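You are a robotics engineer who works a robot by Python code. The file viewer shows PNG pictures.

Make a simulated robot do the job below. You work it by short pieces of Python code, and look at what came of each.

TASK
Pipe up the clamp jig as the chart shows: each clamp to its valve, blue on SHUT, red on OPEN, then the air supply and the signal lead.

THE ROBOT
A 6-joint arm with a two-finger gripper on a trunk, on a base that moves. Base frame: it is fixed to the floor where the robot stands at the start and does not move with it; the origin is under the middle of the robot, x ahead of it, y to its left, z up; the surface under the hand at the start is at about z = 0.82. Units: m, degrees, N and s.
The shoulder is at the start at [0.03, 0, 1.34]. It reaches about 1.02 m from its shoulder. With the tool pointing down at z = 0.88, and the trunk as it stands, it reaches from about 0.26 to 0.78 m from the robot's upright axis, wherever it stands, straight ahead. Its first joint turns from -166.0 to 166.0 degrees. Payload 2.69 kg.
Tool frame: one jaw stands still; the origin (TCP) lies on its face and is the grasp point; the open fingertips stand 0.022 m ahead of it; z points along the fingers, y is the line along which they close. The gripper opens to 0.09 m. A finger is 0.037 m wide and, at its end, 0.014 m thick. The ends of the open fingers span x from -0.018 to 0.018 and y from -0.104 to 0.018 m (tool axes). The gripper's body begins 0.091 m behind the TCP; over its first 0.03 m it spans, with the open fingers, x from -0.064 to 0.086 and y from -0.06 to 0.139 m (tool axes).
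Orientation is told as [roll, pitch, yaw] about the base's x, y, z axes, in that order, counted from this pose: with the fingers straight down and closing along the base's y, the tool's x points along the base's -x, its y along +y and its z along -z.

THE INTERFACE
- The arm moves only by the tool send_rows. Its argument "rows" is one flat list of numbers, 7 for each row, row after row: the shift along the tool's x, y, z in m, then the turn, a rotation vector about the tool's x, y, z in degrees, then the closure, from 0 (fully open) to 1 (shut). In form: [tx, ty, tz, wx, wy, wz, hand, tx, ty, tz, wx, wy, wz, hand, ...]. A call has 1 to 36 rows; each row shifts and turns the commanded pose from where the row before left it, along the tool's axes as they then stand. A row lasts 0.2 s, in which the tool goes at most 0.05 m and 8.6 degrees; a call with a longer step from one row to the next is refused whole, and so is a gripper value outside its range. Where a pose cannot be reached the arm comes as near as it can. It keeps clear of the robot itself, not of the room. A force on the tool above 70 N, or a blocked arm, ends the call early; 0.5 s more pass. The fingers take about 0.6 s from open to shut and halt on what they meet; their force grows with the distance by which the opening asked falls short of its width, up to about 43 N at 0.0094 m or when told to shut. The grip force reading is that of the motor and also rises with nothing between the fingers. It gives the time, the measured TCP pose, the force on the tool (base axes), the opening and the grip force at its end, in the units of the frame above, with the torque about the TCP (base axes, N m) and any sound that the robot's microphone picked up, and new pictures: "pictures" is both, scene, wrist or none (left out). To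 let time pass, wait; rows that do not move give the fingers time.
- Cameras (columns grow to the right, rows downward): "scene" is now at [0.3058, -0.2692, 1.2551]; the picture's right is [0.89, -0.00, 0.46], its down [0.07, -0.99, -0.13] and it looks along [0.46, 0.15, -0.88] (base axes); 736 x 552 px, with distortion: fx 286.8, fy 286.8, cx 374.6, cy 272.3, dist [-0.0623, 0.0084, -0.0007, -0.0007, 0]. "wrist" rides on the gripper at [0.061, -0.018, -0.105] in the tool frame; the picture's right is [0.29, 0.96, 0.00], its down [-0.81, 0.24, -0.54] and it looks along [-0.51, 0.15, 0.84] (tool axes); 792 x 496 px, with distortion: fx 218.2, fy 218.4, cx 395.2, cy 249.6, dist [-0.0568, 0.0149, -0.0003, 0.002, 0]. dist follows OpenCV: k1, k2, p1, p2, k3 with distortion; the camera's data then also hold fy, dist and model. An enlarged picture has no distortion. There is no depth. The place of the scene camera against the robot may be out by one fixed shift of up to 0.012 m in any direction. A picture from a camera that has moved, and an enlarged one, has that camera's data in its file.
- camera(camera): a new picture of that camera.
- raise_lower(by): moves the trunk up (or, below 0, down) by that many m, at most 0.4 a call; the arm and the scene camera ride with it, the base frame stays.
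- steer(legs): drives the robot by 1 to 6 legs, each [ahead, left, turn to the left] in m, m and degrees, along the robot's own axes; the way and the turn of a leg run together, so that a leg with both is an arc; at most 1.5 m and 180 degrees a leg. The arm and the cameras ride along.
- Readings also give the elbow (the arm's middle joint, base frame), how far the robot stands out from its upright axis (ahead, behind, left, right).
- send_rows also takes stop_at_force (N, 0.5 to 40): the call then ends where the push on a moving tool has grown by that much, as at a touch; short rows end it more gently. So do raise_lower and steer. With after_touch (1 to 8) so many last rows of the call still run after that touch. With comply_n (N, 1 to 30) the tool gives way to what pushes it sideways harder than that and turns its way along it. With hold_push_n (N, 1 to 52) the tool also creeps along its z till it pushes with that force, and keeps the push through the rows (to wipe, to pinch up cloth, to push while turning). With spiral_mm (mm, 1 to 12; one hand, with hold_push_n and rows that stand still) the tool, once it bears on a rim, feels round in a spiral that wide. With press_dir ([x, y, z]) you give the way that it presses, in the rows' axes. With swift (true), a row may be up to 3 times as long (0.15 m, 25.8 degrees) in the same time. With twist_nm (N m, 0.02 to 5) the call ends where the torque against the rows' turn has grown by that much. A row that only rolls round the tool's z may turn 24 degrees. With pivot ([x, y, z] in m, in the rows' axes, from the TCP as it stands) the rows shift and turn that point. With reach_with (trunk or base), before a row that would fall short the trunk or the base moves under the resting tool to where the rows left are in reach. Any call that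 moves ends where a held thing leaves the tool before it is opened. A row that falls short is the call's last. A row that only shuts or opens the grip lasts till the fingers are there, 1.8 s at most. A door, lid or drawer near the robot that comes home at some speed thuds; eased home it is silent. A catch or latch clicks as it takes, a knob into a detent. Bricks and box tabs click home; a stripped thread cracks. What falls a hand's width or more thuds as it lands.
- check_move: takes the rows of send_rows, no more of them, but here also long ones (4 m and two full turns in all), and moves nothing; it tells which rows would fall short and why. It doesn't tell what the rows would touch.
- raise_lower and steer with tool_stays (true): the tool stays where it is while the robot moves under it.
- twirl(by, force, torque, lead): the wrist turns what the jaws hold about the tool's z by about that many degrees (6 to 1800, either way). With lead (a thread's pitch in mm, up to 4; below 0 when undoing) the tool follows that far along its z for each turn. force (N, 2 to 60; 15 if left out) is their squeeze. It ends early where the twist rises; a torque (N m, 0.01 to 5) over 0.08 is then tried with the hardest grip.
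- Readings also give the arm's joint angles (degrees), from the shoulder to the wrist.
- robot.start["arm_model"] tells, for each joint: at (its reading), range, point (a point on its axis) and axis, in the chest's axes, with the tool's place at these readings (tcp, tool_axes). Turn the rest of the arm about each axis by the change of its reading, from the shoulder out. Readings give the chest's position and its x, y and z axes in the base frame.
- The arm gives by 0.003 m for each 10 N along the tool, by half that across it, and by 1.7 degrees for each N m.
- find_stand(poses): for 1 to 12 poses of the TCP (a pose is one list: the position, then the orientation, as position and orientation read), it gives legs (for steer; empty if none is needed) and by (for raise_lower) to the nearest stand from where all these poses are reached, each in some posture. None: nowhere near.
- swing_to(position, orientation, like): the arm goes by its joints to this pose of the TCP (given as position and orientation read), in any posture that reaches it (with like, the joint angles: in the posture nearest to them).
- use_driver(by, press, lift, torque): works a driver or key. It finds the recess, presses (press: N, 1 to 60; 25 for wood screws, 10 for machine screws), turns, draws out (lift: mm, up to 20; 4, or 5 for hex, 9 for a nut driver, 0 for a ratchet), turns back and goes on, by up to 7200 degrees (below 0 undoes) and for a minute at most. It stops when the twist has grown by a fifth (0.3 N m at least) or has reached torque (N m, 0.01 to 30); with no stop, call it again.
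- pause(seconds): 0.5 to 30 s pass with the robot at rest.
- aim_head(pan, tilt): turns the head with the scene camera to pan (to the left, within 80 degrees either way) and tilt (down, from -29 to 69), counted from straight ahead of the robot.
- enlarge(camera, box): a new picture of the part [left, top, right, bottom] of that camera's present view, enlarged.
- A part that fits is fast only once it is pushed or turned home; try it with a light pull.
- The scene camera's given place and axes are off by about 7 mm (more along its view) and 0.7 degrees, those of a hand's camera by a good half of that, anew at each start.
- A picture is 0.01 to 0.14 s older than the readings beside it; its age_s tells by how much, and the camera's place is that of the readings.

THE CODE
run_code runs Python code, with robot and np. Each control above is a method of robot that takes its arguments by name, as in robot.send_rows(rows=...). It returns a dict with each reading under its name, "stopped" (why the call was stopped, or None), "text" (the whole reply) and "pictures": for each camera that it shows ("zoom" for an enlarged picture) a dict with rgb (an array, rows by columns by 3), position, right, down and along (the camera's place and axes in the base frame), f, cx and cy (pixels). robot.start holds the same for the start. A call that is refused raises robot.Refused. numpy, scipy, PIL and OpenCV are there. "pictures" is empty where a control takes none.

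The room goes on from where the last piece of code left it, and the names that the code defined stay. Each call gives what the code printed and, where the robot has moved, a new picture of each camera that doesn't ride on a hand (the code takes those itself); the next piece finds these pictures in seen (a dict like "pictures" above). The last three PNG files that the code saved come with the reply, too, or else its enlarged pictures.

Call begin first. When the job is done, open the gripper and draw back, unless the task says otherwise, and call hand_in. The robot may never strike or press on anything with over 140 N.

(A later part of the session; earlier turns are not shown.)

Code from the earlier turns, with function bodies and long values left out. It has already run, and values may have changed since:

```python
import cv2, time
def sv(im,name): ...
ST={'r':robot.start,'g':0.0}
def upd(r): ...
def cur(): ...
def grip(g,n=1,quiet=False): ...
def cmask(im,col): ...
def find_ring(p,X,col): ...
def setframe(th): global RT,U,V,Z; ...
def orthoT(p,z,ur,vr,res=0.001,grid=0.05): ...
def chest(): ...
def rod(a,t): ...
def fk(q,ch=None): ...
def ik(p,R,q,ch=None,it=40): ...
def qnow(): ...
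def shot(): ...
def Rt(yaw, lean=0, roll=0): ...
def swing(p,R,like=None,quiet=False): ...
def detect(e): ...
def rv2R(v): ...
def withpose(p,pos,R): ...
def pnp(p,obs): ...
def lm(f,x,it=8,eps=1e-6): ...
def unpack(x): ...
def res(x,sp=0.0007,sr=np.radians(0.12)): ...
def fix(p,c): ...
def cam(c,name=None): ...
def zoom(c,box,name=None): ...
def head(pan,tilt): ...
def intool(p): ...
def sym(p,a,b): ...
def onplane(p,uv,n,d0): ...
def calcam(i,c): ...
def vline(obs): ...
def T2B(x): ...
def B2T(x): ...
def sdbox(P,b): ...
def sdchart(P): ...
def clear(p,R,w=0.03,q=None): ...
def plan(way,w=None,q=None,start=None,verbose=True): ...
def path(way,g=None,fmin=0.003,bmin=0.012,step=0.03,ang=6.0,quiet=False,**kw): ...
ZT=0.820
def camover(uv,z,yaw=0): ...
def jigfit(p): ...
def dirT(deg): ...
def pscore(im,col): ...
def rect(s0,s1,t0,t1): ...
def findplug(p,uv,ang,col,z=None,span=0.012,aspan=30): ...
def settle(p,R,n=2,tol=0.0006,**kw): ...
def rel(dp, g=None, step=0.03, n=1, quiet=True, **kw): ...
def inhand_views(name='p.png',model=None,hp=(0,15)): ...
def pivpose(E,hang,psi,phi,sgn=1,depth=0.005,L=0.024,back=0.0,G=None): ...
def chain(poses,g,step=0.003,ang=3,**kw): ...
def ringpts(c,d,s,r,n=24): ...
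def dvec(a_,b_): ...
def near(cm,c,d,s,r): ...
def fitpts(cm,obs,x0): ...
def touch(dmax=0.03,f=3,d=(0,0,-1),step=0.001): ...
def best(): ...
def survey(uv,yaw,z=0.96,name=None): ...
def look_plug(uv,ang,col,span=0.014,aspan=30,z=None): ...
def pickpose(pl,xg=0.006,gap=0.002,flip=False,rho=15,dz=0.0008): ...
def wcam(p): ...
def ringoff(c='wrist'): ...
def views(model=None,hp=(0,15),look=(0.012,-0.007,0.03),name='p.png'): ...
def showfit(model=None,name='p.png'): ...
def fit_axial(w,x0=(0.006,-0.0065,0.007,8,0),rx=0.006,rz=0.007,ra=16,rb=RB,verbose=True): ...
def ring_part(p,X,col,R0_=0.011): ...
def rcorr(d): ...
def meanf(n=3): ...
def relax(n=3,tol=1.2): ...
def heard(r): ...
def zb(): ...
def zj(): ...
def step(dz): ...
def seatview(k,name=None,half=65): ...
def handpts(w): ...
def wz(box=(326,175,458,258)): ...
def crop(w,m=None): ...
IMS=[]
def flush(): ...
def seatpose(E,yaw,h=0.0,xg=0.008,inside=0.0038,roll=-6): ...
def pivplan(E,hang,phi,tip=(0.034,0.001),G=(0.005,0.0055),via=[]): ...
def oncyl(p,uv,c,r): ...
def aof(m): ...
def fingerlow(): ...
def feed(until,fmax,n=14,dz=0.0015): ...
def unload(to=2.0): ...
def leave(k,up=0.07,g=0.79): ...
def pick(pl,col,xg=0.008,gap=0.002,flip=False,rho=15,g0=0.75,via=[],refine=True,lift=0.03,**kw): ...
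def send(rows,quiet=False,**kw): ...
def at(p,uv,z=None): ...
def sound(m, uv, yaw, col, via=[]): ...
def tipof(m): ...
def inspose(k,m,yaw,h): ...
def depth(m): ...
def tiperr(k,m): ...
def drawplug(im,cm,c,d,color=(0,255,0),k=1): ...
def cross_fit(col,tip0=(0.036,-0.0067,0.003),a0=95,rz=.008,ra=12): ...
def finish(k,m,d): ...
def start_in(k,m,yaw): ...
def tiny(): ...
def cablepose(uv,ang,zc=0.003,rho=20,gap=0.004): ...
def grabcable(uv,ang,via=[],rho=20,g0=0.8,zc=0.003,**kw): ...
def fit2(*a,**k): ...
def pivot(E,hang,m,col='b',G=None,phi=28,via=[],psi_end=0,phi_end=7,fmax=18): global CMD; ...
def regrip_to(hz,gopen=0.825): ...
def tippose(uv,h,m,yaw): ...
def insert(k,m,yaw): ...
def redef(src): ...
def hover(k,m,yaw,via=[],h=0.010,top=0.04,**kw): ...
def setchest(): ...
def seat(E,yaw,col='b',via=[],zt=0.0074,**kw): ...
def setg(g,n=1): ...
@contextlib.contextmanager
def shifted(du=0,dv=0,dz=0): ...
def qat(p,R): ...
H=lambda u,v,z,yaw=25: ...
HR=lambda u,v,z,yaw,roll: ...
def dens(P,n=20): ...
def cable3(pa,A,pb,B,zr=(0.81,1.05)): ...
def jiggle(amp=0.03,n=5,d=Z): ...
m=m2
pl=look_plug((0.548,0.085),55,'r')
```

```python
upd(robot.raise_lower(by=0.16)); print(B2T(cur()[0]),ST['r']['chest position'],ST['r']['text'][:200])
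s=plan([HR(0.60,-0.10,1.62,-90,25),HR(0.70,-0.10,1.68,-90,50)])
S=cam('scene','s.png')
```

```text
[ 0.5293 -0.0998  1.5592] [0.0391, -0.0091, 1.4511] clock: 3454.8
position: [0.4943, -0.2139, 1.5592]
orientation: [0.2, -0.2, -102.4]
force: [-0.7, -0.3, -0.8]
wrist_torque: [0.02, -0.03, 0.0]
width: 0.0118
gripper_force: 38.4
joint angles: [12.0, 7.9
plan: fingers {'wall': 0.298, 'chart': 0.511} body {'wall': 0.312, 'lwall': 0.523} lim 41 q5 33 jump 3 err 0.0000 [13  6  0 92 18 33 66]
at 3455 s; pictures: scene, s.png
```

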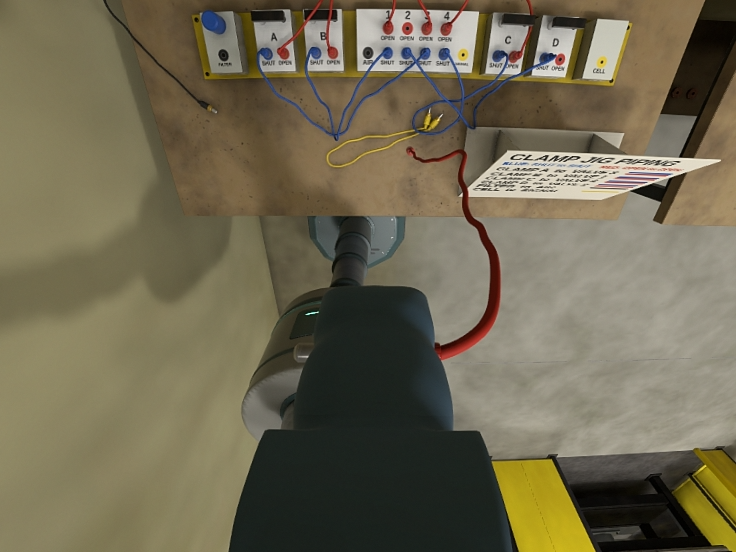

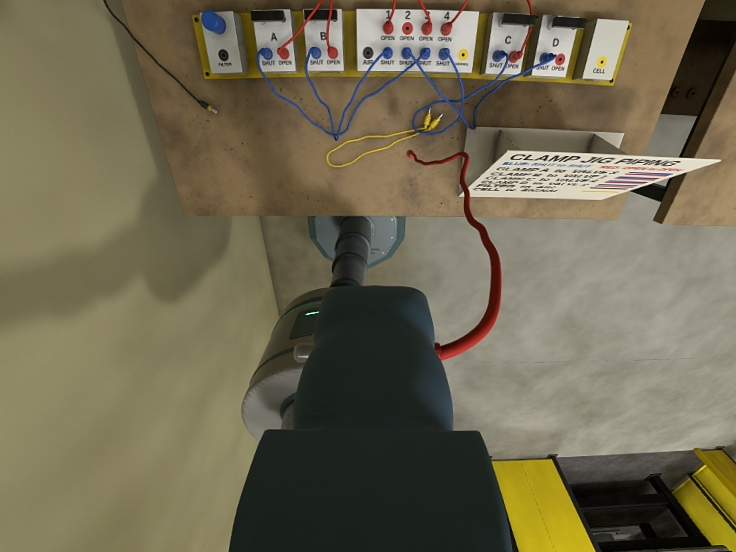

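```python
path([HR(0.55,-0.08,1.66,-90,25),HR(0.65,-0.02,1.69,-90,45),HR(0.775,0.04,1.69,-90,50)],step=0.015)
upd(robot.steer(legs=[[0.078,-0.53,0]])); setchest(); print(B2T(cur()[0]),ST['r']['width'])
upd(robot.pause(seconds=3)); head(0,60); W=cam('wrist','w.png')
```

```text
plan: fingers {'wall': 0.223, 'lwall': 0.512} body {'wall': 0.237, 'lwall': 0.447} lim 41 q5 36 jump 3 err 0.0000 [-4 16  0 78 -5 36 97]
clock: 3463.9 | position: [0.7664, -0.1316, 1.6889] | orientation: [49.8, 0.1, -103.1] | force: [-0.2, 0.1, -0.1] | wrist_torque: [0.04, 0.0, -0.04] | width: 0.0118 | gripper_force: 39.1 | joint angles: [-4.5, 15.8, 0.0, 78.2, -6.3, 36.3, 98.2] | joints allow a turn about the tool's z of: [70.0, -270.0] | stops so far: 1, the hardest at 102 N
base [ 0.116 -0.529] -12.9
[ 0.8511 -0.4845  1.6896] 0.0118
at 3472 s; pictures: scene, w.png
```

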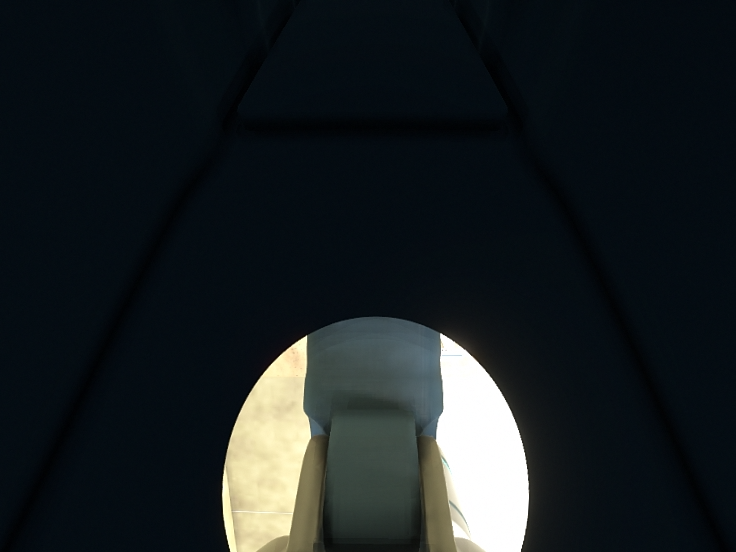

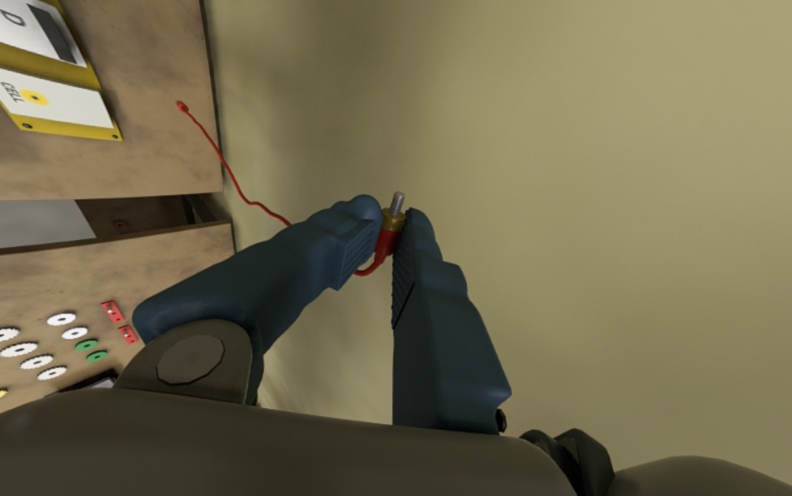

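```python
head(0,30)
path([HR(0.865,-0.49,1.68,-90,50)],step=0.01,quiet=True)
upd(robot.pause(seconds=2))
upd(robot.raise_lower(by=-0.255)); print(B2T(cur()[0]),ST['r']['chest position']); IMS.append(cam('wrist')['rgb'][:330,:450])
path([HR(0.865,-0.58,1.35,-90,42)],step=0.012,quiet=True); IMS.append(cam('wrist')['rgb'][:330,:450])
path([HR(0.865,-0.72,1.26,-90,35)],step=0.012,quiet=True); IMS.append(cam('wrist')['rgb'][:330,:450]); flush()
```

```text
[ 0.8644 -0.4903  1.4269] [-0.0028, -0.5391, 1.1991]
at 3491 s; pictures: scene, p.png
```

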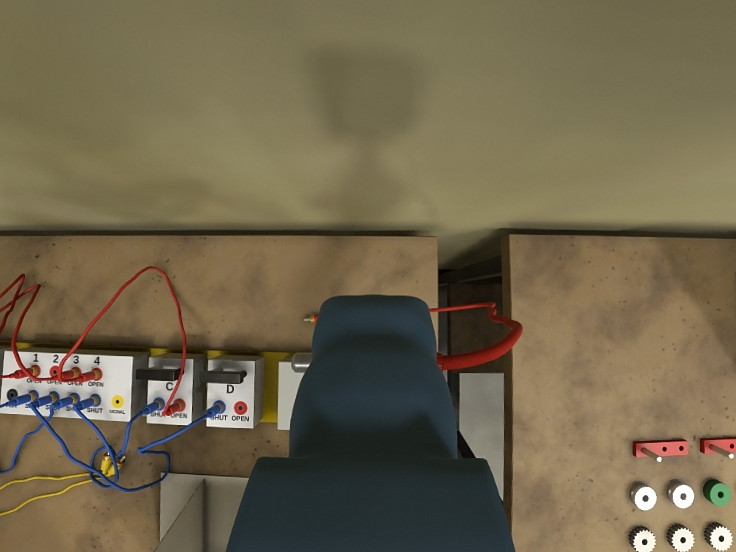

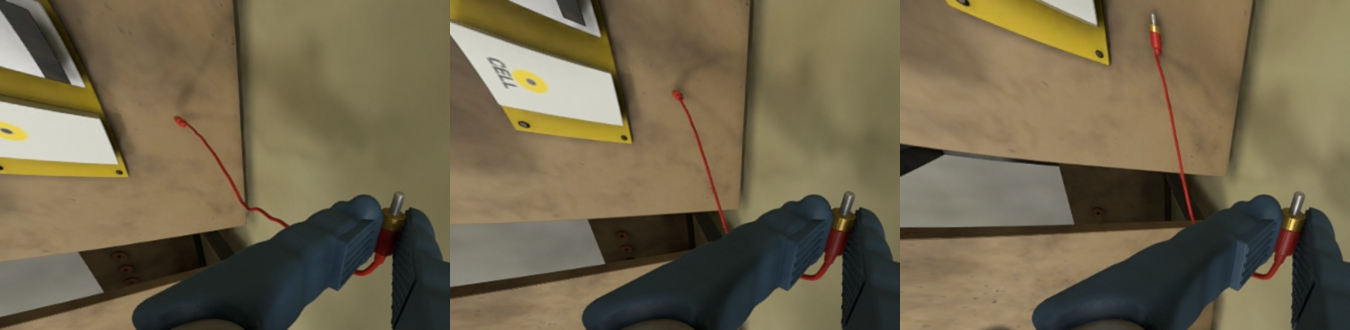

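```python
for wp in [HR(0.85,-0.73,1.13,-90,28),HR(0.825,-0.67,1.04,-90,12),HR(0.80,-0.61,0.98,-90,0)]:
    path([wp],step=0.012,quiet=True); IMS.append(cam('wrist')['rgb'][:400,150:600])
flush(); print(ST['r']['width'])
```

```text
0.0118
at 3499 s; pictures: scene, p.png
```

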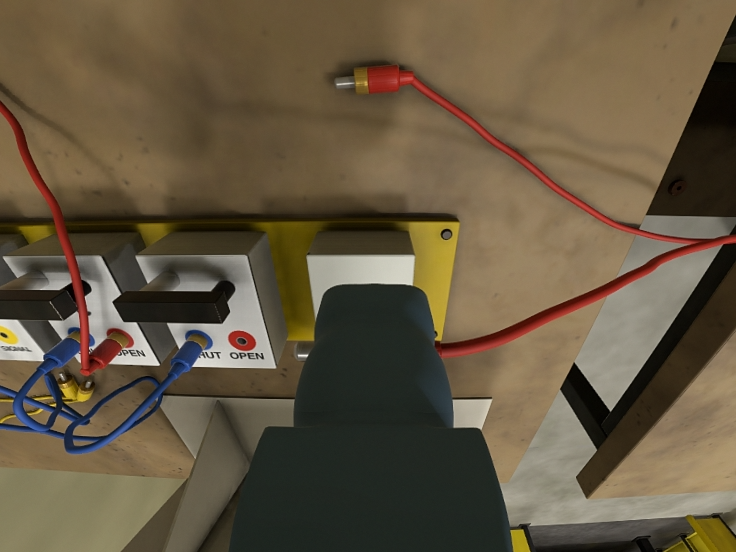

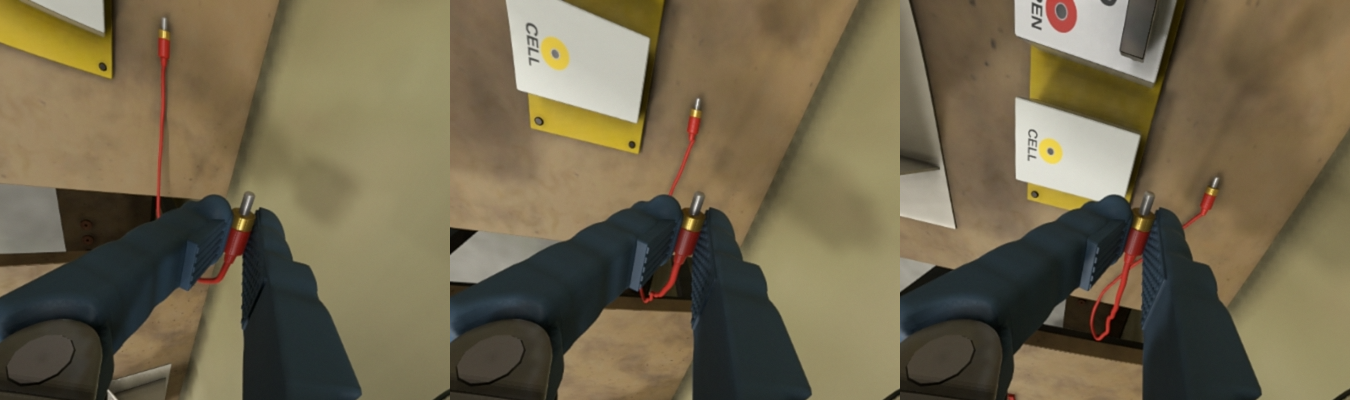

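```python
head(0,0)
m=seat((0.7825,-0.603),-90,'r',top=0.04,xg=0.007,roll=-2); print(m); flush()
```

```text
plan: fingers {'CELLb': -0.0, 'plate': 0.032} body {'barD': 0.066, 'wall': 0.079} lim 58 q5 45 jump 1 err 0.0001 [ 7 60  0 77  0 45 83]
seat: contact at plug depth 12.6 mm side err [-1.2  0.5]
[g1.000 zc 12.6 F 3 w 11.8 N 38] [g1.000 zc 12.5 F 4 w 11.8 N 38] [g1.000 zc 12.5 F 9 w 11.8 N 38] [g0.866 zc 9.9 F -0 w 14.2 N 7] [g0.866 zc 8.5 F 5 w 14.2 N 7] [g0.866 zc 8.2 F 5 w 14.2 N 7] [g0.866 zc 8.2 F 7 w 14.2 N 6] [g0.866 zc 6.9 F 11 w 13.8 N 7]
width 0.0132 39.1
in hand: middle [-1.4 -6.8  7.1] a 90.2 b -0.1 tip [24.6 -6.8  7. ] score 0.70
Traceback (most recent call last):
  File "code284", line 2, in <module>
    m=seat((0.7825,-0.603),-90,'r',top=0.04,xg=0.007,roll=-2); print(m); flush()
RuntimeError: plug slid along
at 3523 s; pictures: scene, p.png
```

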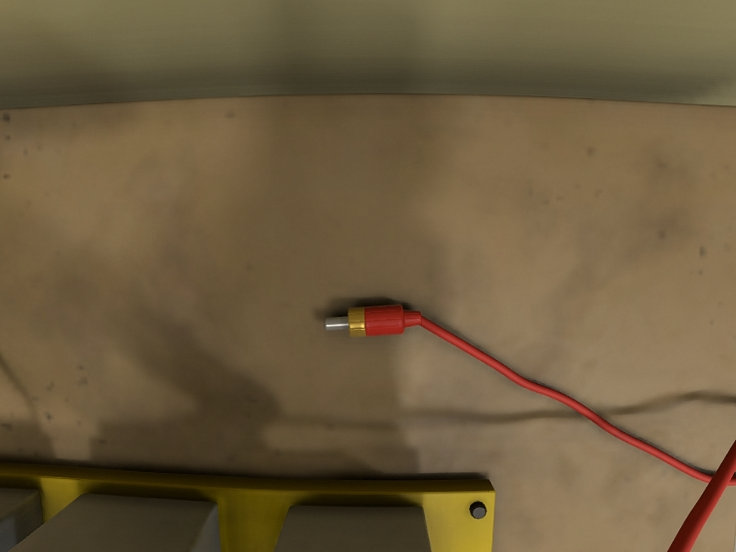

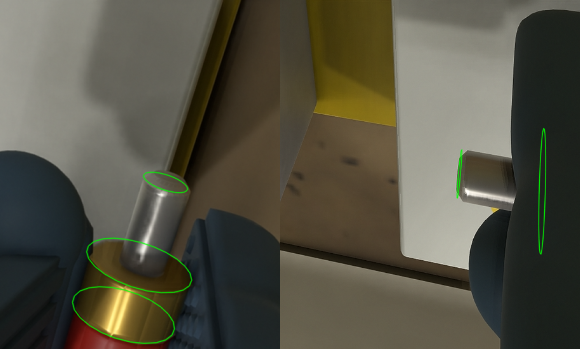

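```python
m=(np.array([-0.0014,-0.0068,0.0071]),np.array([1.0,0,-0.003]))
def pivcheck(E,hang,m,phi,psi_end=0,phi_end=7,G=None):
    tp=tipof(m); tip=np.array([tp[0],tp[2]])
    if G is None: G=(min(m[0][0]-0.002,0.003),0.0058)
    G3=np.array([G[0],-0.0067,G[1]]); v=tip-G; L=np.linalg.norm(v)-0.002; a0=np.degrees(np.arctan2(v[0],v[1]))
    pv=lambda psi,ph,back=0.0: pivpose(E,hang,psi,ph,1,float(np.interp(psi,[0,10,25,45,70],[0.0045,0.005,0.007,0.009,0.0105])),L,back,G3)
    s0=a0-phi; out=[]
    for s,ph in [(s,phi) for s in np.linspace(s0,0,9)]+[(0,f) for f in np.linspace(phi,phi_end,4)[1:]]:
        p,R=pv(s,ph); f,b=clear(p,R,0.0135); out.append('%.0f/%.0f:%.1f'%(s,ph,min(f.values())*1e3))
    print(phi,*out)
for phi in (15,20,27,33): pivcheck((0.765,-0.635),90,m,phi)
mm=(np.array([0.005,-0.0068,0.0071]),np.array([1.0,0,-0.003])); pivcheck((0.765,-0.635),90,mm,27)
```

```text
15 73/15:1.7 63/15:2.0 54/15:2.2 45/15:1.3 36/15:-0.6 27/15:-3.4 18/15:-2.0 9/15:0.1 0/15:0.9 0/12:1.5 0/10:2.1 0/7:2.7
20 68/20:0.8 59/20:1.3 51/20:1.6 42/20:0.8 34/20:-0.3 25/20:-3.3 17/20:-2.7 8/20:-0.8 0/20:-0.1 0/16:0.7 0/11:1.7 0/7:2.7
27 61/27:-0.3 53/27:0.4 45/27:0.9 38/27:0.2 30/27:0.2 23/27:-2.7 15/27:-3.4 8/27:-2.0 0/27:-1.4 0/20:-0.2 0/14:1.2 0/7:2.7
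33 55/33:-1.1 48/33:-0.3 41/33:0.3 34/33:-0.1 27/33:0.4 20/33:-2.0 14/33:-3.4 7/33:-2.7 0/33:-2.2 0/24:-0.9 0/16:0.7 0/7:2.7
27 61/27:6.1 53/27:6.5 45/27:7.2 38/27:6.5 30/27:6.0 23/27:3.7 15/27:2.2 8/27:1.5 0/27:1.6 0/20:2.0 0/14:2.7 0/7:3.5
at 3523 s; pictures: none, as the robot has not moved
```

```python
def laydown(uv,yaw,rho=10,via=[],g=0.75):
    pl=dict(uv=np.array(uv),ang=yaw+180); p,R=pickpose(pl,0.007,0.0,False,rho)
    path(via+[(p+[0,0,0.06],R),(p+[0,0,0.012],R)],step=0.012,quiet=True)
    r=rel([0,0,-0.018],step=0.001,stop_at_force=3); print('touch',bool(r['stopped']),(cur()[0]-p).round(4))
    rel([0,0,0.0008]); grip(g,2,quiet=True); IMS.append(crop(wz((316,160,468,255)))); rel(R[:,1]*[1,1,0]*0.002+[0,0,0.03],step=0.008)
laydown((0.85,-0.53),-90,10,via=[H(0.82,-0.58,0.96,-90)])
W=cam('wrist','w.png'); flush(); head(0,25)
```

```text
touch True [-0.0003 -0.0006 -0.0007]
at 3535 s; pictures: scene, w.png, p.png
```

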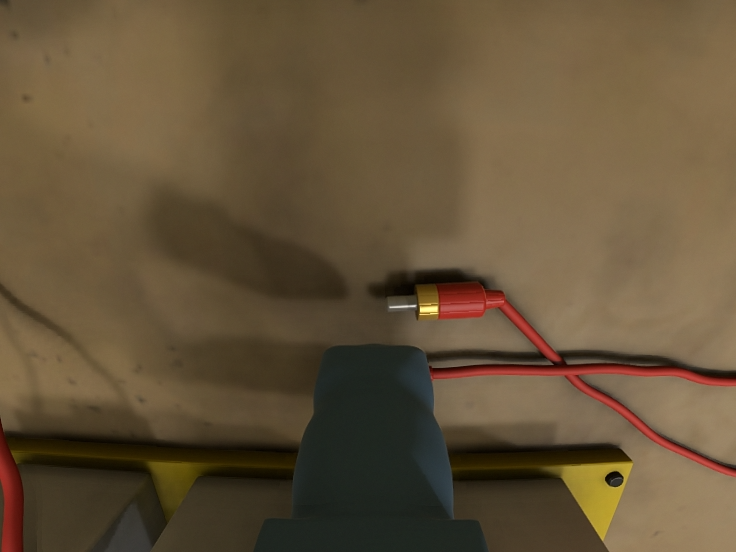

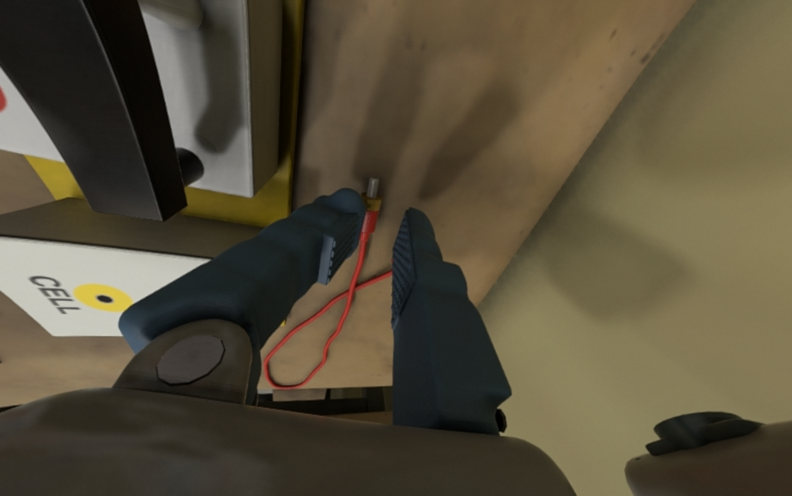

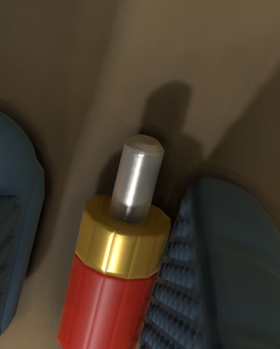

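```python
head(0,0)
pl=wplug((0.846,-0.532),90,'r'); IMS.append(cv2.resize(pl['im'],(349,349)))
p,R=pickpose(pl,0.009,0.002,False,8); plan([(p+[0,0,0.03],R),(p,R)],w=0.0225)
pick(pl,'r',xg=0.009,rho=8,g0=0.75); flush()
```

```text
{'uv': array([ 0.8471, -0.54  ]), 'ang': 80.39501642396867, 'score': np.float64(0.5216724872589111), 'z': 0.828}
plan: fingers {'table': 0.001, 'barD': 0.007} body {'barD': 0.024, 'wall': 0.039} lim 51 q5 36 jump 5 err 0.0001 [ 2 67  0 70 -2 36 99]
plan: fingers {'table': 0.001, 'barD': 0.007} body {'barD': 0.024, 'wall': 0.041} lim 51 q5 36 jump 1 err 0.0000 [ 2 67  0 69 -2 36 99]
wrist re-find: side -4.4 along -2.0 ang 12.9 score 0.83
touch height over the bench -0.0006
width 0.0116 0.0116 37.9
at 3546 s; pictures: scene, p.png
```

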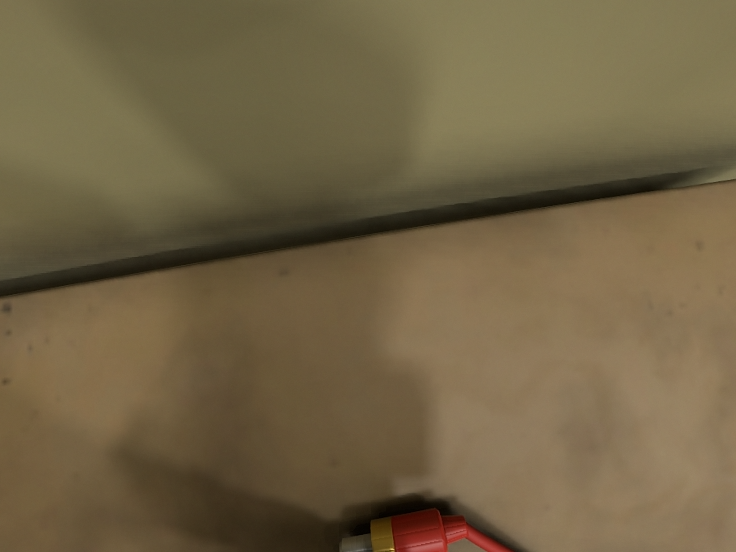

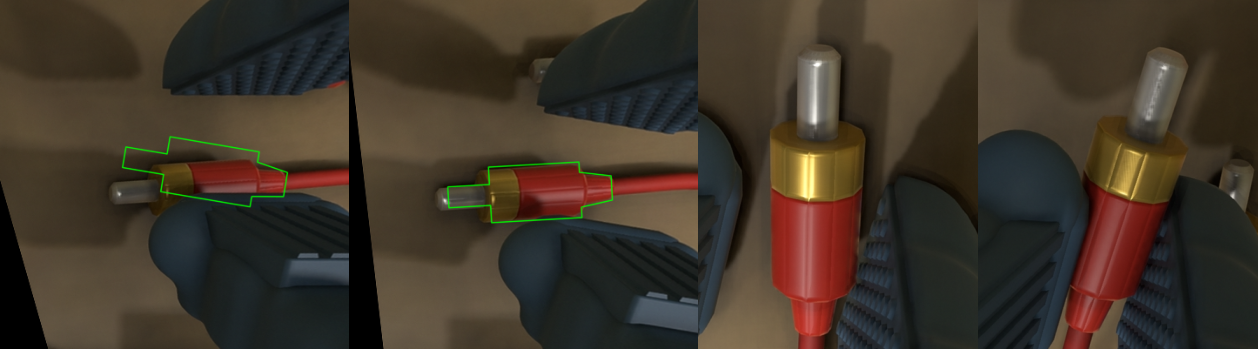

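```python
path([H(0.84,-0.55,0.95,-90),H(0.80,-0.60,0.95,-90)],step=0.012,quiet=True)
m=cross_fit('r',tip0=(0.038,-0.006,0.0145),a0=90,rz=0.005,ra=12); print(m); flush(); W=cam('wrist','w.png')
```

```text
in hand: middle [11.6 -6.5 13.9] a 92.7 b 0.3 tip [37.6 -6.4 12.7] score 0.84
(array([ 0.0116, -0.0065,  0.0139]), array([ 0.9989,  0.0047, -0.0474]))
at 3551 s; pictures: scene, p.png, w.png
```

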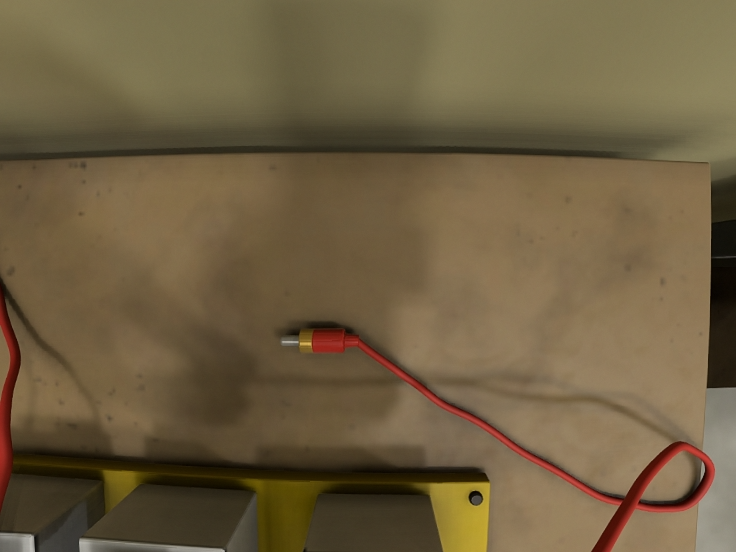

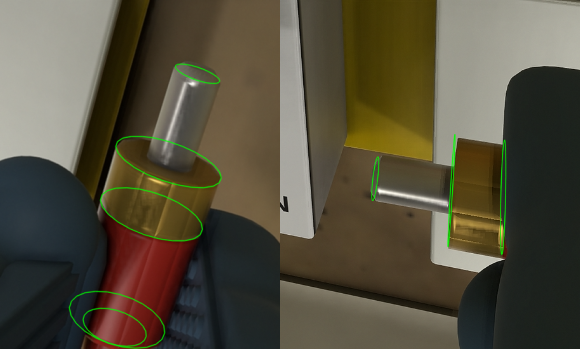

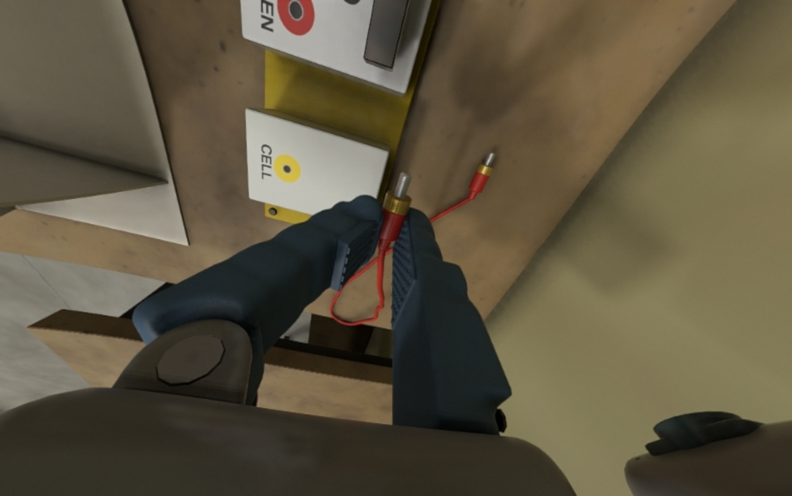

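```python
m=seat((0.7825,-0.603),-90,'r',via=[H(0.787,-0.635,0.93,-90)],top=0.025,xg=0.010,roll=-2); print(m); flush()
```

```text
plan: fingers {'CELLb': -0.0, 'plate': 0.032} body {'barD': 0.067, 'wall': 0.079} lim 58 q5 45 jump 1 err 0.0001 [ 8 60  0 77  0 45 82]
seat: contact at plug depth 14.4 mm side err [-0.4  0.6]
[g1.000 zc 13.8 F 1 w 11.2 N 38] [g1.000 zc 13.7 F 6 w 11.2 N 38] [g1.000 zc 13.7 F 8 w 11.2 N 38] [g0.866 zc 9.6 F 0 w 14.0 N 9] [g0.866 zc 7.5 F 1 w 14.0 N 10] [g0.866 zc 7.5 F 3 w 14.0 N 9] [g0.866 zc 7.3 F 5 w 14.0 N 9]
width 0.0125 39.2
in hand: middle [ 8.3 -6.5  7.6] a 100.5 b -0.2 tip [33.9 -6.6  2.8] score 0.60
(array([ 0.0083, -0.0065,  0.0076]), array([ 0.9833, -0.0028, -0.182 ]))
at 3573 s; pictures: scene, p.png
```

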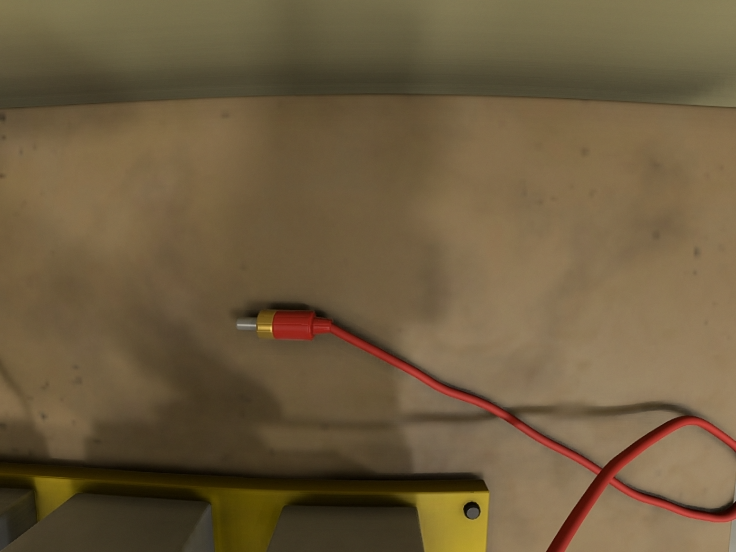

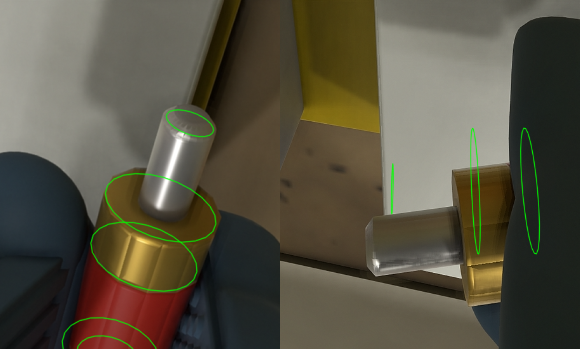

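```python
m=cross_fit('r',tip0=(0.035,-0.0067,-0.002),a0=106,rz=0.006,ra=14); print(m,ST['r']['width']); flush()
```

```text
in hand: middle [11.6 -6.8  4.4] a 113.7 b -0.2 tip [35.4 -6.9 -6.1] score 0.77
(array([ 0.0116, -0.0068,  0.0044]), array([ 0.9158, -0.0032, -0.4016])) 0.0125
at 3575 s; pictures: scene, p.png
```

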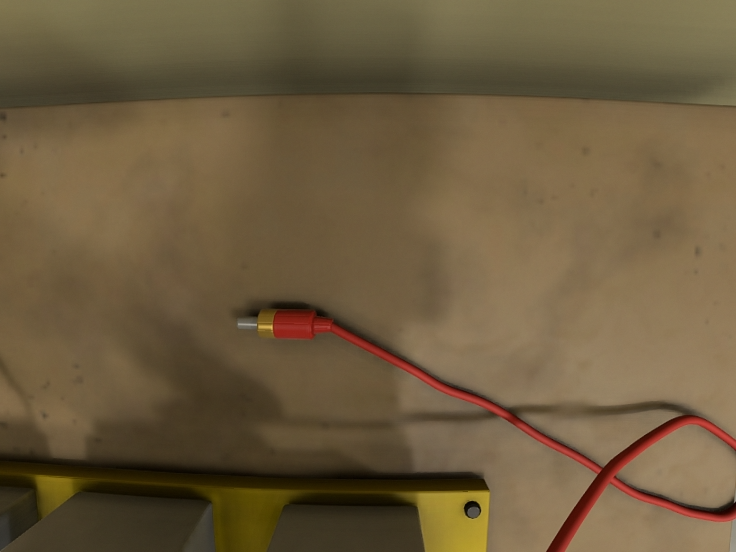

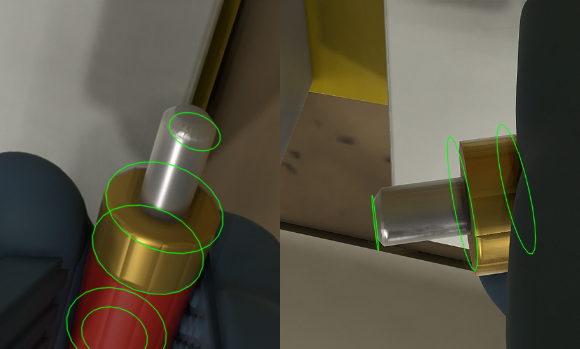

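```python
m=(np.array([0.0113,-0.0067,0.0042]),np.array([np.sin(np.radians(107)),0,np.cos(np.radians(107))]))
def pivplan(E,hang,m,phi,psi_end=0,phi_end=7,G=None):
    tp=tipof(m); tip=np.array([tp[0],tp[2]])
    if G is None: G=(min(m[0][0]-0.002,0.003),0.0058)
    G3=np.array([G[0],-0.0067,G[1]]); v=tip-G; L=np.linalg.norm(v)-0.002; a0=np.degrees(np.arctan2(v[0],v[1]))
    pv=lambda psi,ph,back=0.0: pivpose(E,hang,psi,ph,1,float(np.interp(psi,[0,10,25,45,70],[0.0045,0.005,0.007,0.009,0.0105])),L,back,G3)
    s0=a0-phi; p,R=pv(s0,phi,0.005); print('psi0 %.0f L %.1f'%(s0,L*1e3))
    return plan([(p+[0,0,0.03],R),(p,R)]+[pv(s,phi) for s in np.linspace(s0,0,9)]+[pv(0,f) for f in np.linspace(phi,phi_end,4)[1:]],w=0.014)
for phi in (27,33,38,43): pivplan((0.765,-0.635),90,m,phi,G=(0.005,0.0058))
```

```text
psi0 79 L 30.5
plan: fingers {'CELLb': 0.007, 'plate': 0.018} body {'barD': 0.027, 'CELLb': 0.052} lim 53 q5 41 jump 7 err 0.0001 [  8  55   0  83 -10  41  90]
psi0 73 L 30.5
plan: fingers {'CELLb': 0.007, 'plate': 0.021} body {'barD': 0.015, 'CELLb': 0.044} lim 46 q5 41 jump 7 err 0.0001 [  8  55   0  83 -10  41  90]
psi0 68 L 30.5
plan: fingers {'CELLb': 0.007, 'plate': 0.024} body {'barD': 0.005, 'CELLb': 0.037} lim 41 q5 41 jump 7 err 0.0001 [  8  55   0  83 -10  41  90]
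psi0 63 L 30.5
plan: fingers {'CELLb': 0.007, 'plate': 0.026} body {'barD': -0.004, 'Db': 0.03} lim 37 q5 41 jump 7 err 0.0001 [  8  55   0  83 -10  41  90]
at 3575 s; pictures: none, as the robot has not moved
```

```python
for u in (0.745,0.73,0.715):
    for phi in (33,37): print(u,phi,end=' '); pivplan((u,-0.635),90,m,phi,G=(0.005,0.0058))
```

```text
0.745 33 psi0 73 L 30.5
plan: fingers {'CELLb': 0.007, 'plate': 0.021} body {'barD': 0.02, 'CELLb': 0.044} lim 43 q5 38 jump 7 err 0.0001 [  8  53   0  88 -11  38  90]
0.745 37 psi0 69 L 30.5
plan: fingers {'CELLb': 0.007, 'plate': 0.023} body {'barD': 0.012, 'CELLb': 0.038} lim 39 q5 38 jump 8 err 0.0001 [  8  53   0  88 -11  38  90]
0.73 33 psi0 73 L 30.5
plan: fingers {'CELLb': 0.007, 'plate': 0.021} body {'barD': 0.028, 'CELLb': 0.044} lim 40 q5 36 jump 8 err 0.0000 [  9  52   0  92 -12  36  91]
0.73 37 psi0 69 L 30.5
plan: fingers {'CELLb': 0.007, 'plate': 0.023} body {'barD': 0.022, 'CELLb': 0.038} lim 36 q5 36 jump 8 err 0.0001 [  9  52   0  92 -12  36  91]
0.715 33 psi0 73 L 30.5
plan: fingers {'CELLb': 0.007, 'plate': 0.021} body {'barD': 0.038, 'CELLb': 0.044} lim 38 q5 34 jump 8 err 0.0000 [  9  50   0  95 -12  34  91]
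0.715 37 psi0 69 L 30.5
plan: fingers {'CELLb': 0.007, 'plate': 0.023} body {'barD': 0.033, 'CELLb': 0.038} lim 34 q5 34 jump 8 err 0.0000 [  9  50   0  95 -12  34  91]
at 3575 s; pictures: none, as the robot has not moved
```

```python
m=pivot((0.73,-0.635),90,m,'r',G=(0.005,0.0058),phi=36,via=[H(0.77,-0.65,0.95,-90)]); print(m); flush()
```

```text
plan: fingers {'CELLb': 0.007, 'plate': 0.022} body {'barD': 0.022, 'CELLb': 0.04} lim 37 q5 36 jump 9 err 0.0001 [  9  52   0  92 -12  36  91]
pivot: psi0 70 start err [ 0.4  0.9 -0.6] face met -1.1 mm late 
force 5.8 [-2.4, -5.4, -0.5] 0.0136 16.4
  mid err [-0.6 -1.  -2. ]
force 3.1 [-1.4, -2.9, -0.9] 0.0136 15.3
in hand: middle [ 1.1 -6.6 17.5] a 11.1 b -0.7 tip [ 6.  -6.9 43.1] score 0.77
0.0136 15.5
(array([ 0.0011, -0.0066,  0.0175]), array([ 0.1918, -0.0122,  0.9814]))
at 3594 s; pictures: scene, p.png
```

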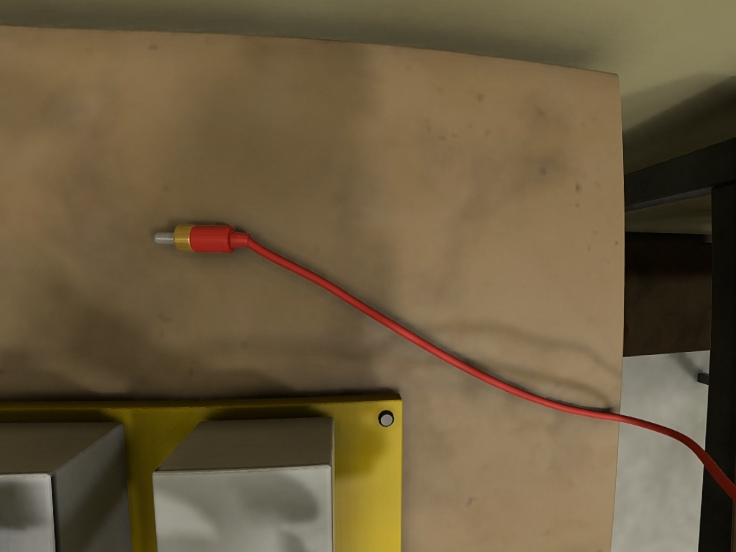

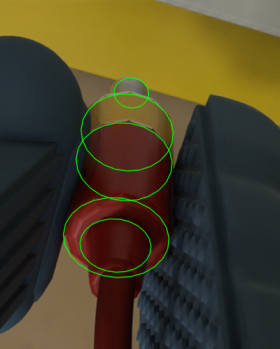

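```python
m=sound(m,(0.762,-0.612),-90,'r',via=[(cur()[0]+[0,0,0.03],cur()[1])]); print(tipof(m))
if tipof(m)[2]>0.040: m=pushback(m,tipof(m)[2]-0.0365,'r')
print(m,tipof(m)); flush()
yaws('DO',m,(-120,-105,-90,-75,-60,0,90))
```

```text
tip depth by touch 39.8 finger over box 15.8
in hand: middle [ 2.5 -6.7 14.2] a 10.2 b -0.4 tip [ 7.1 -6.9 39.8] score 0.73
[ 0.0071 -0.0069  0.0398]
(array([ 0.0025, -0.0067,  0.0142]), array([ 0.177 , -0.0062,  0.9842])) [ 0.0071 -0.0069  0.0398]
-120 | F plugDS 2 barD 22 | B barD 49 barC 67 | q [ -5  51   0  93 -13  41 135]
-105 | F plugDS 9 barD 24 | B barD 49 plugCO 73 | q [ -6  51   0  95 -16  38 124]
-90 | F plugDS 12 barD 27 | B barD 49 plugCO 73 | q [ -6  50   0  98 -18  35 111]
-75 | F plugDS 7 barD 24 | B barD 45 barC 56 | q [ -7  49   0 100 -20  31  98]
-60 | F plugDS 4 barD 22 | B barC 39 barD 40 | q [ -6  48   0 102 -21  27  84]
0 | F plugDS 8 barD 26 | B plugCO 39 plugCS 40 | q [ -3  46   0 108   0  16   3]
90 | F barD 8 plugDS 11 | B chart -3 barD 77 | q [   2   49    0  100   19   33 -108]
at 3602 s; pictures: scene, 3626_zoom.png
```

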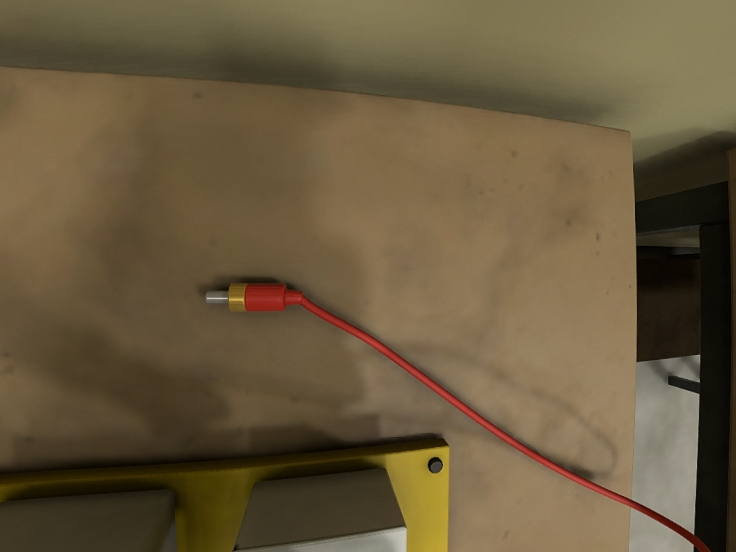

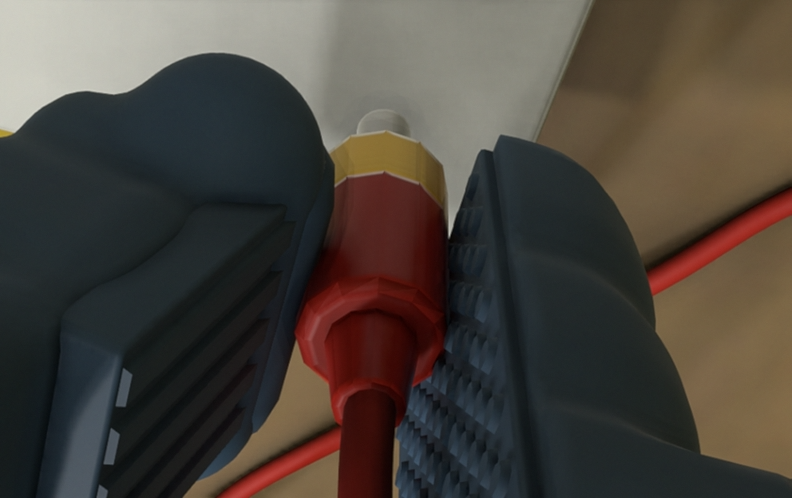

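```python
m,e=hover('DO',m,-90,via=[(cur()[0]+[0,0,0.04],cur()[1])],top=0.06); print(e,ST['r']['force']); flush(); W=cam('wrist','w.png')
```

```text
plan: fingers {'Db': 0.01, 'plugDS': 0.012} body {'barD': 0.052, 'plugCO': 0.077} lim 49 q5 35 jump 1 err 0.0001 [ -6  49   0  98 -18  35 111]
in hand: middle [ 2.6 -6.8 14.2] a 11.1 b -0.3 tip [ 7.6 -6.9 39.8] score 0.73
to socket (u,v,z) mm [-0.4  0.3 -9.4] r 10.9 n 52
[-0.0004  0.0004 -0.0094] [0.8, 0.2, -0.2]
at 3606 s; pictures: scene, p.png, w.png
```

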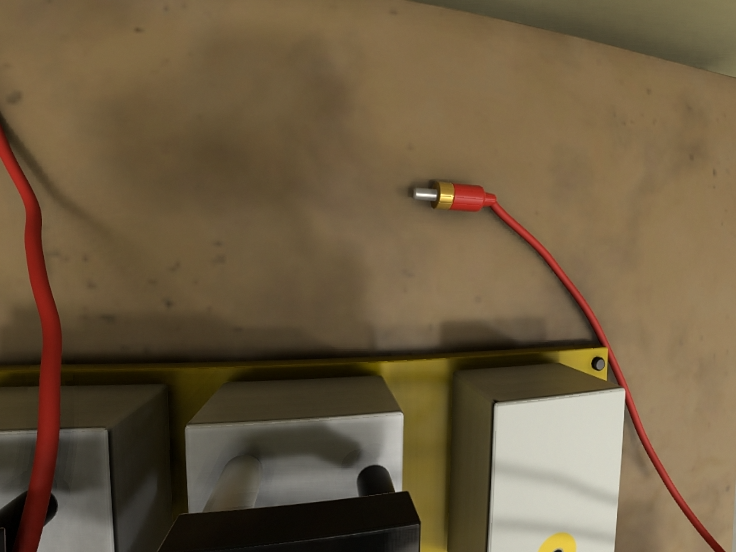

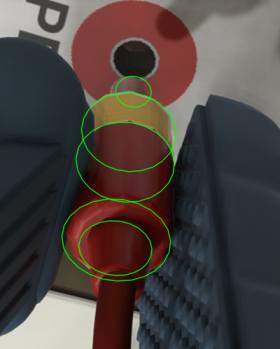

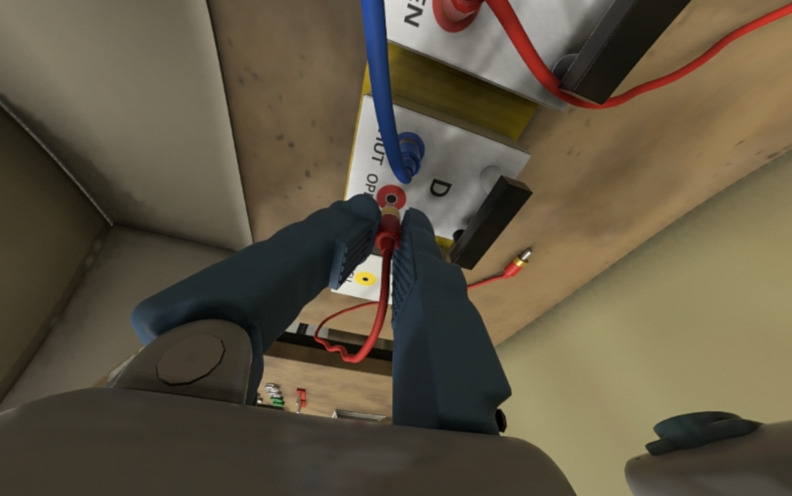

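```python
insert('DO',m,-90); flush()
```

```text
to socket (u,v,z) mm [-0.4 -0.6 -6.1] r 10.9 n 40
to socket (u,v,z) mm [ 0.3  0.6 -1.9] r 10.8 n 35
42.4:0(0) 40.2:-0(1) 39.2:2(1) 38.7:1(3) 38.5:3(3) 36.8:4(2) 33.7:3(2) 33.3:5(1) 34.1:6(1) 33.4:9(2) 31.5:12(2) 29.7:9(1)* 28.1:11(2) 28.1:15(1) ['heard: snap']
depth 12.4 finger over box 3.4
regrip at 28.8 0.0132
28.8:3(2) 28.8:6(1) 28.7:11(2) 28.7:14(2) 28.7:18(1) 28.7:21(1) []
28.6:25(1) []
finger over box 3.9
DO snap
at 3642 s; pictures: scene, p.png
```

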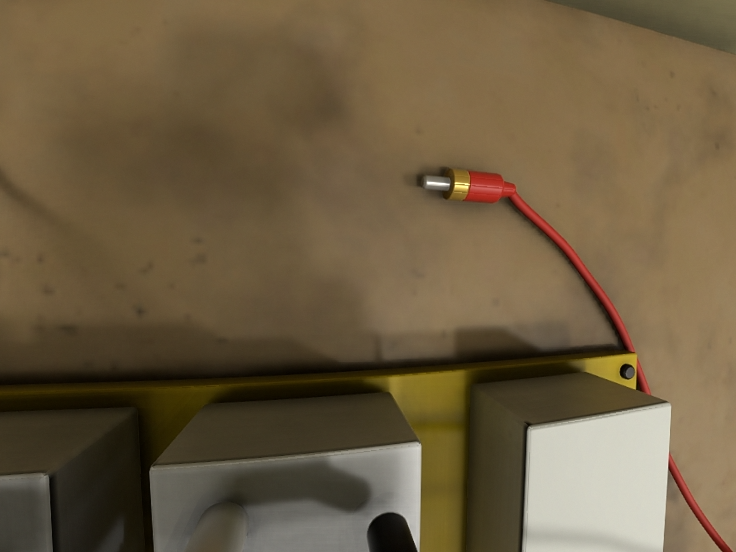

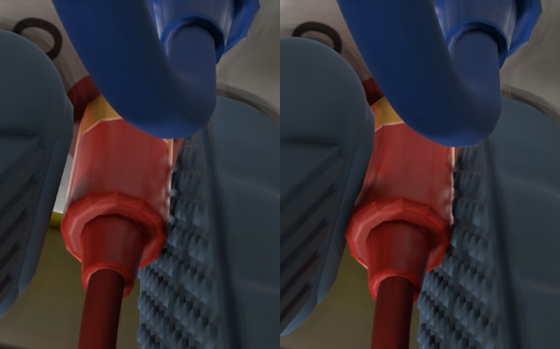

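```python
leave('DO',up=0.13); head(0,20); S=cam('scene'); sv(orthoT(S,ZT+0.004,(0.6,1.0),(-0.9,-0.3)),'o.png'); W=cam('wrist','w.png')
```

```text
force [-0.6, 0.2, 0.3]
at 3648 s; pictures: scene, o.png, w.png
```

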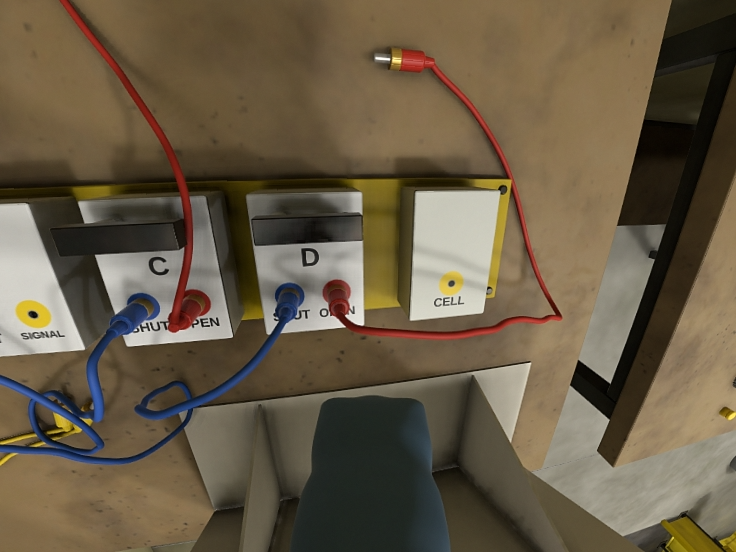

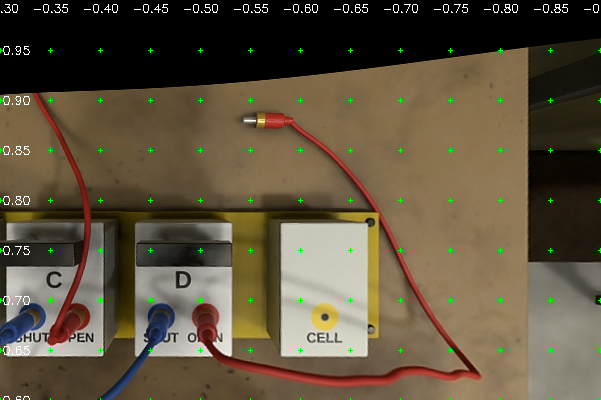

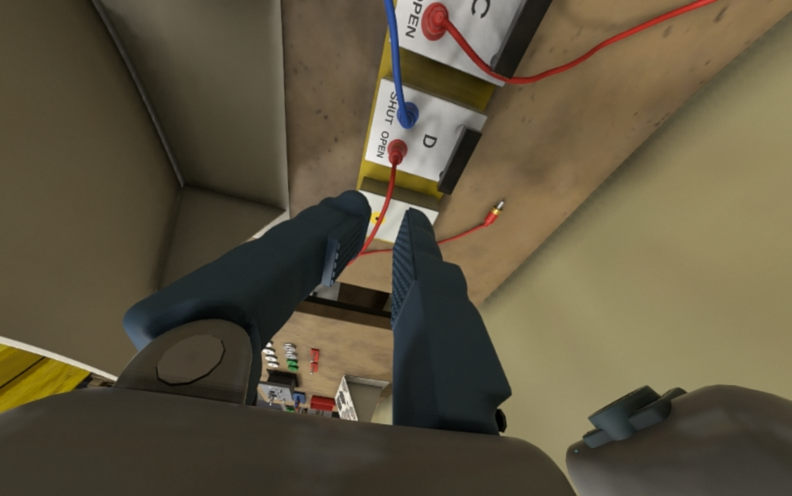

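```python
head(0,5)
pl=look_plug((0.88,-0.57),90,'r'); print({k:v for k,v in pl.items() if k!='im'}); sv(pl['im'],'p.png')
head(0,0)
for rho in (8,12,16,20):
    p,R=pickpose(pl,0.007,0.002,False,rho); print(rho,end=' '); plan([H(0.78,-0.53,1.05,-90),(p+[0,0,0.08],R),(p,R)],w=0.0225)
```

```text
{'uv': array([ 0.8789, -0.5689]), 'ang': 88.22579049484746, 'score': np.float64(0.9049440026283264), 'z': 0.828}
8 plan: fingers {'table': 0.001, 'CELLb': 0.04} body {'wall': 0.006, 'barD': 0.055} lim 46 q5 42 jump 4 err 0.0000 [ 4 72  0 58  1 42 87]
12 plan: fingers {'table': 0.002, 'CELLb': 0.035} body {'wall': 0.014, 'barD': 0.047} lim 49 q5 35 jump 4 err 0.0000 [ 4 69  0 64  1 35 87]
16 plan: fingers {'table': -0.001, 'CELLb': 0.029} body {'wall': 0.021, 'barD': 0.038} lim 50 q5 27 jump 4 err 0.0000 [ 4 68  0 69  2 27 86]
20 plan: fingers {'table': -0.003, 'CELLb': 0.022} body {'wall': 0.029, 'barD': 0.031} lim 52 q5 20 jump 4 err 0.0000 [ 4 66  0 73  3 20 85]
at 3650 s; pictures: scene, p.png
```

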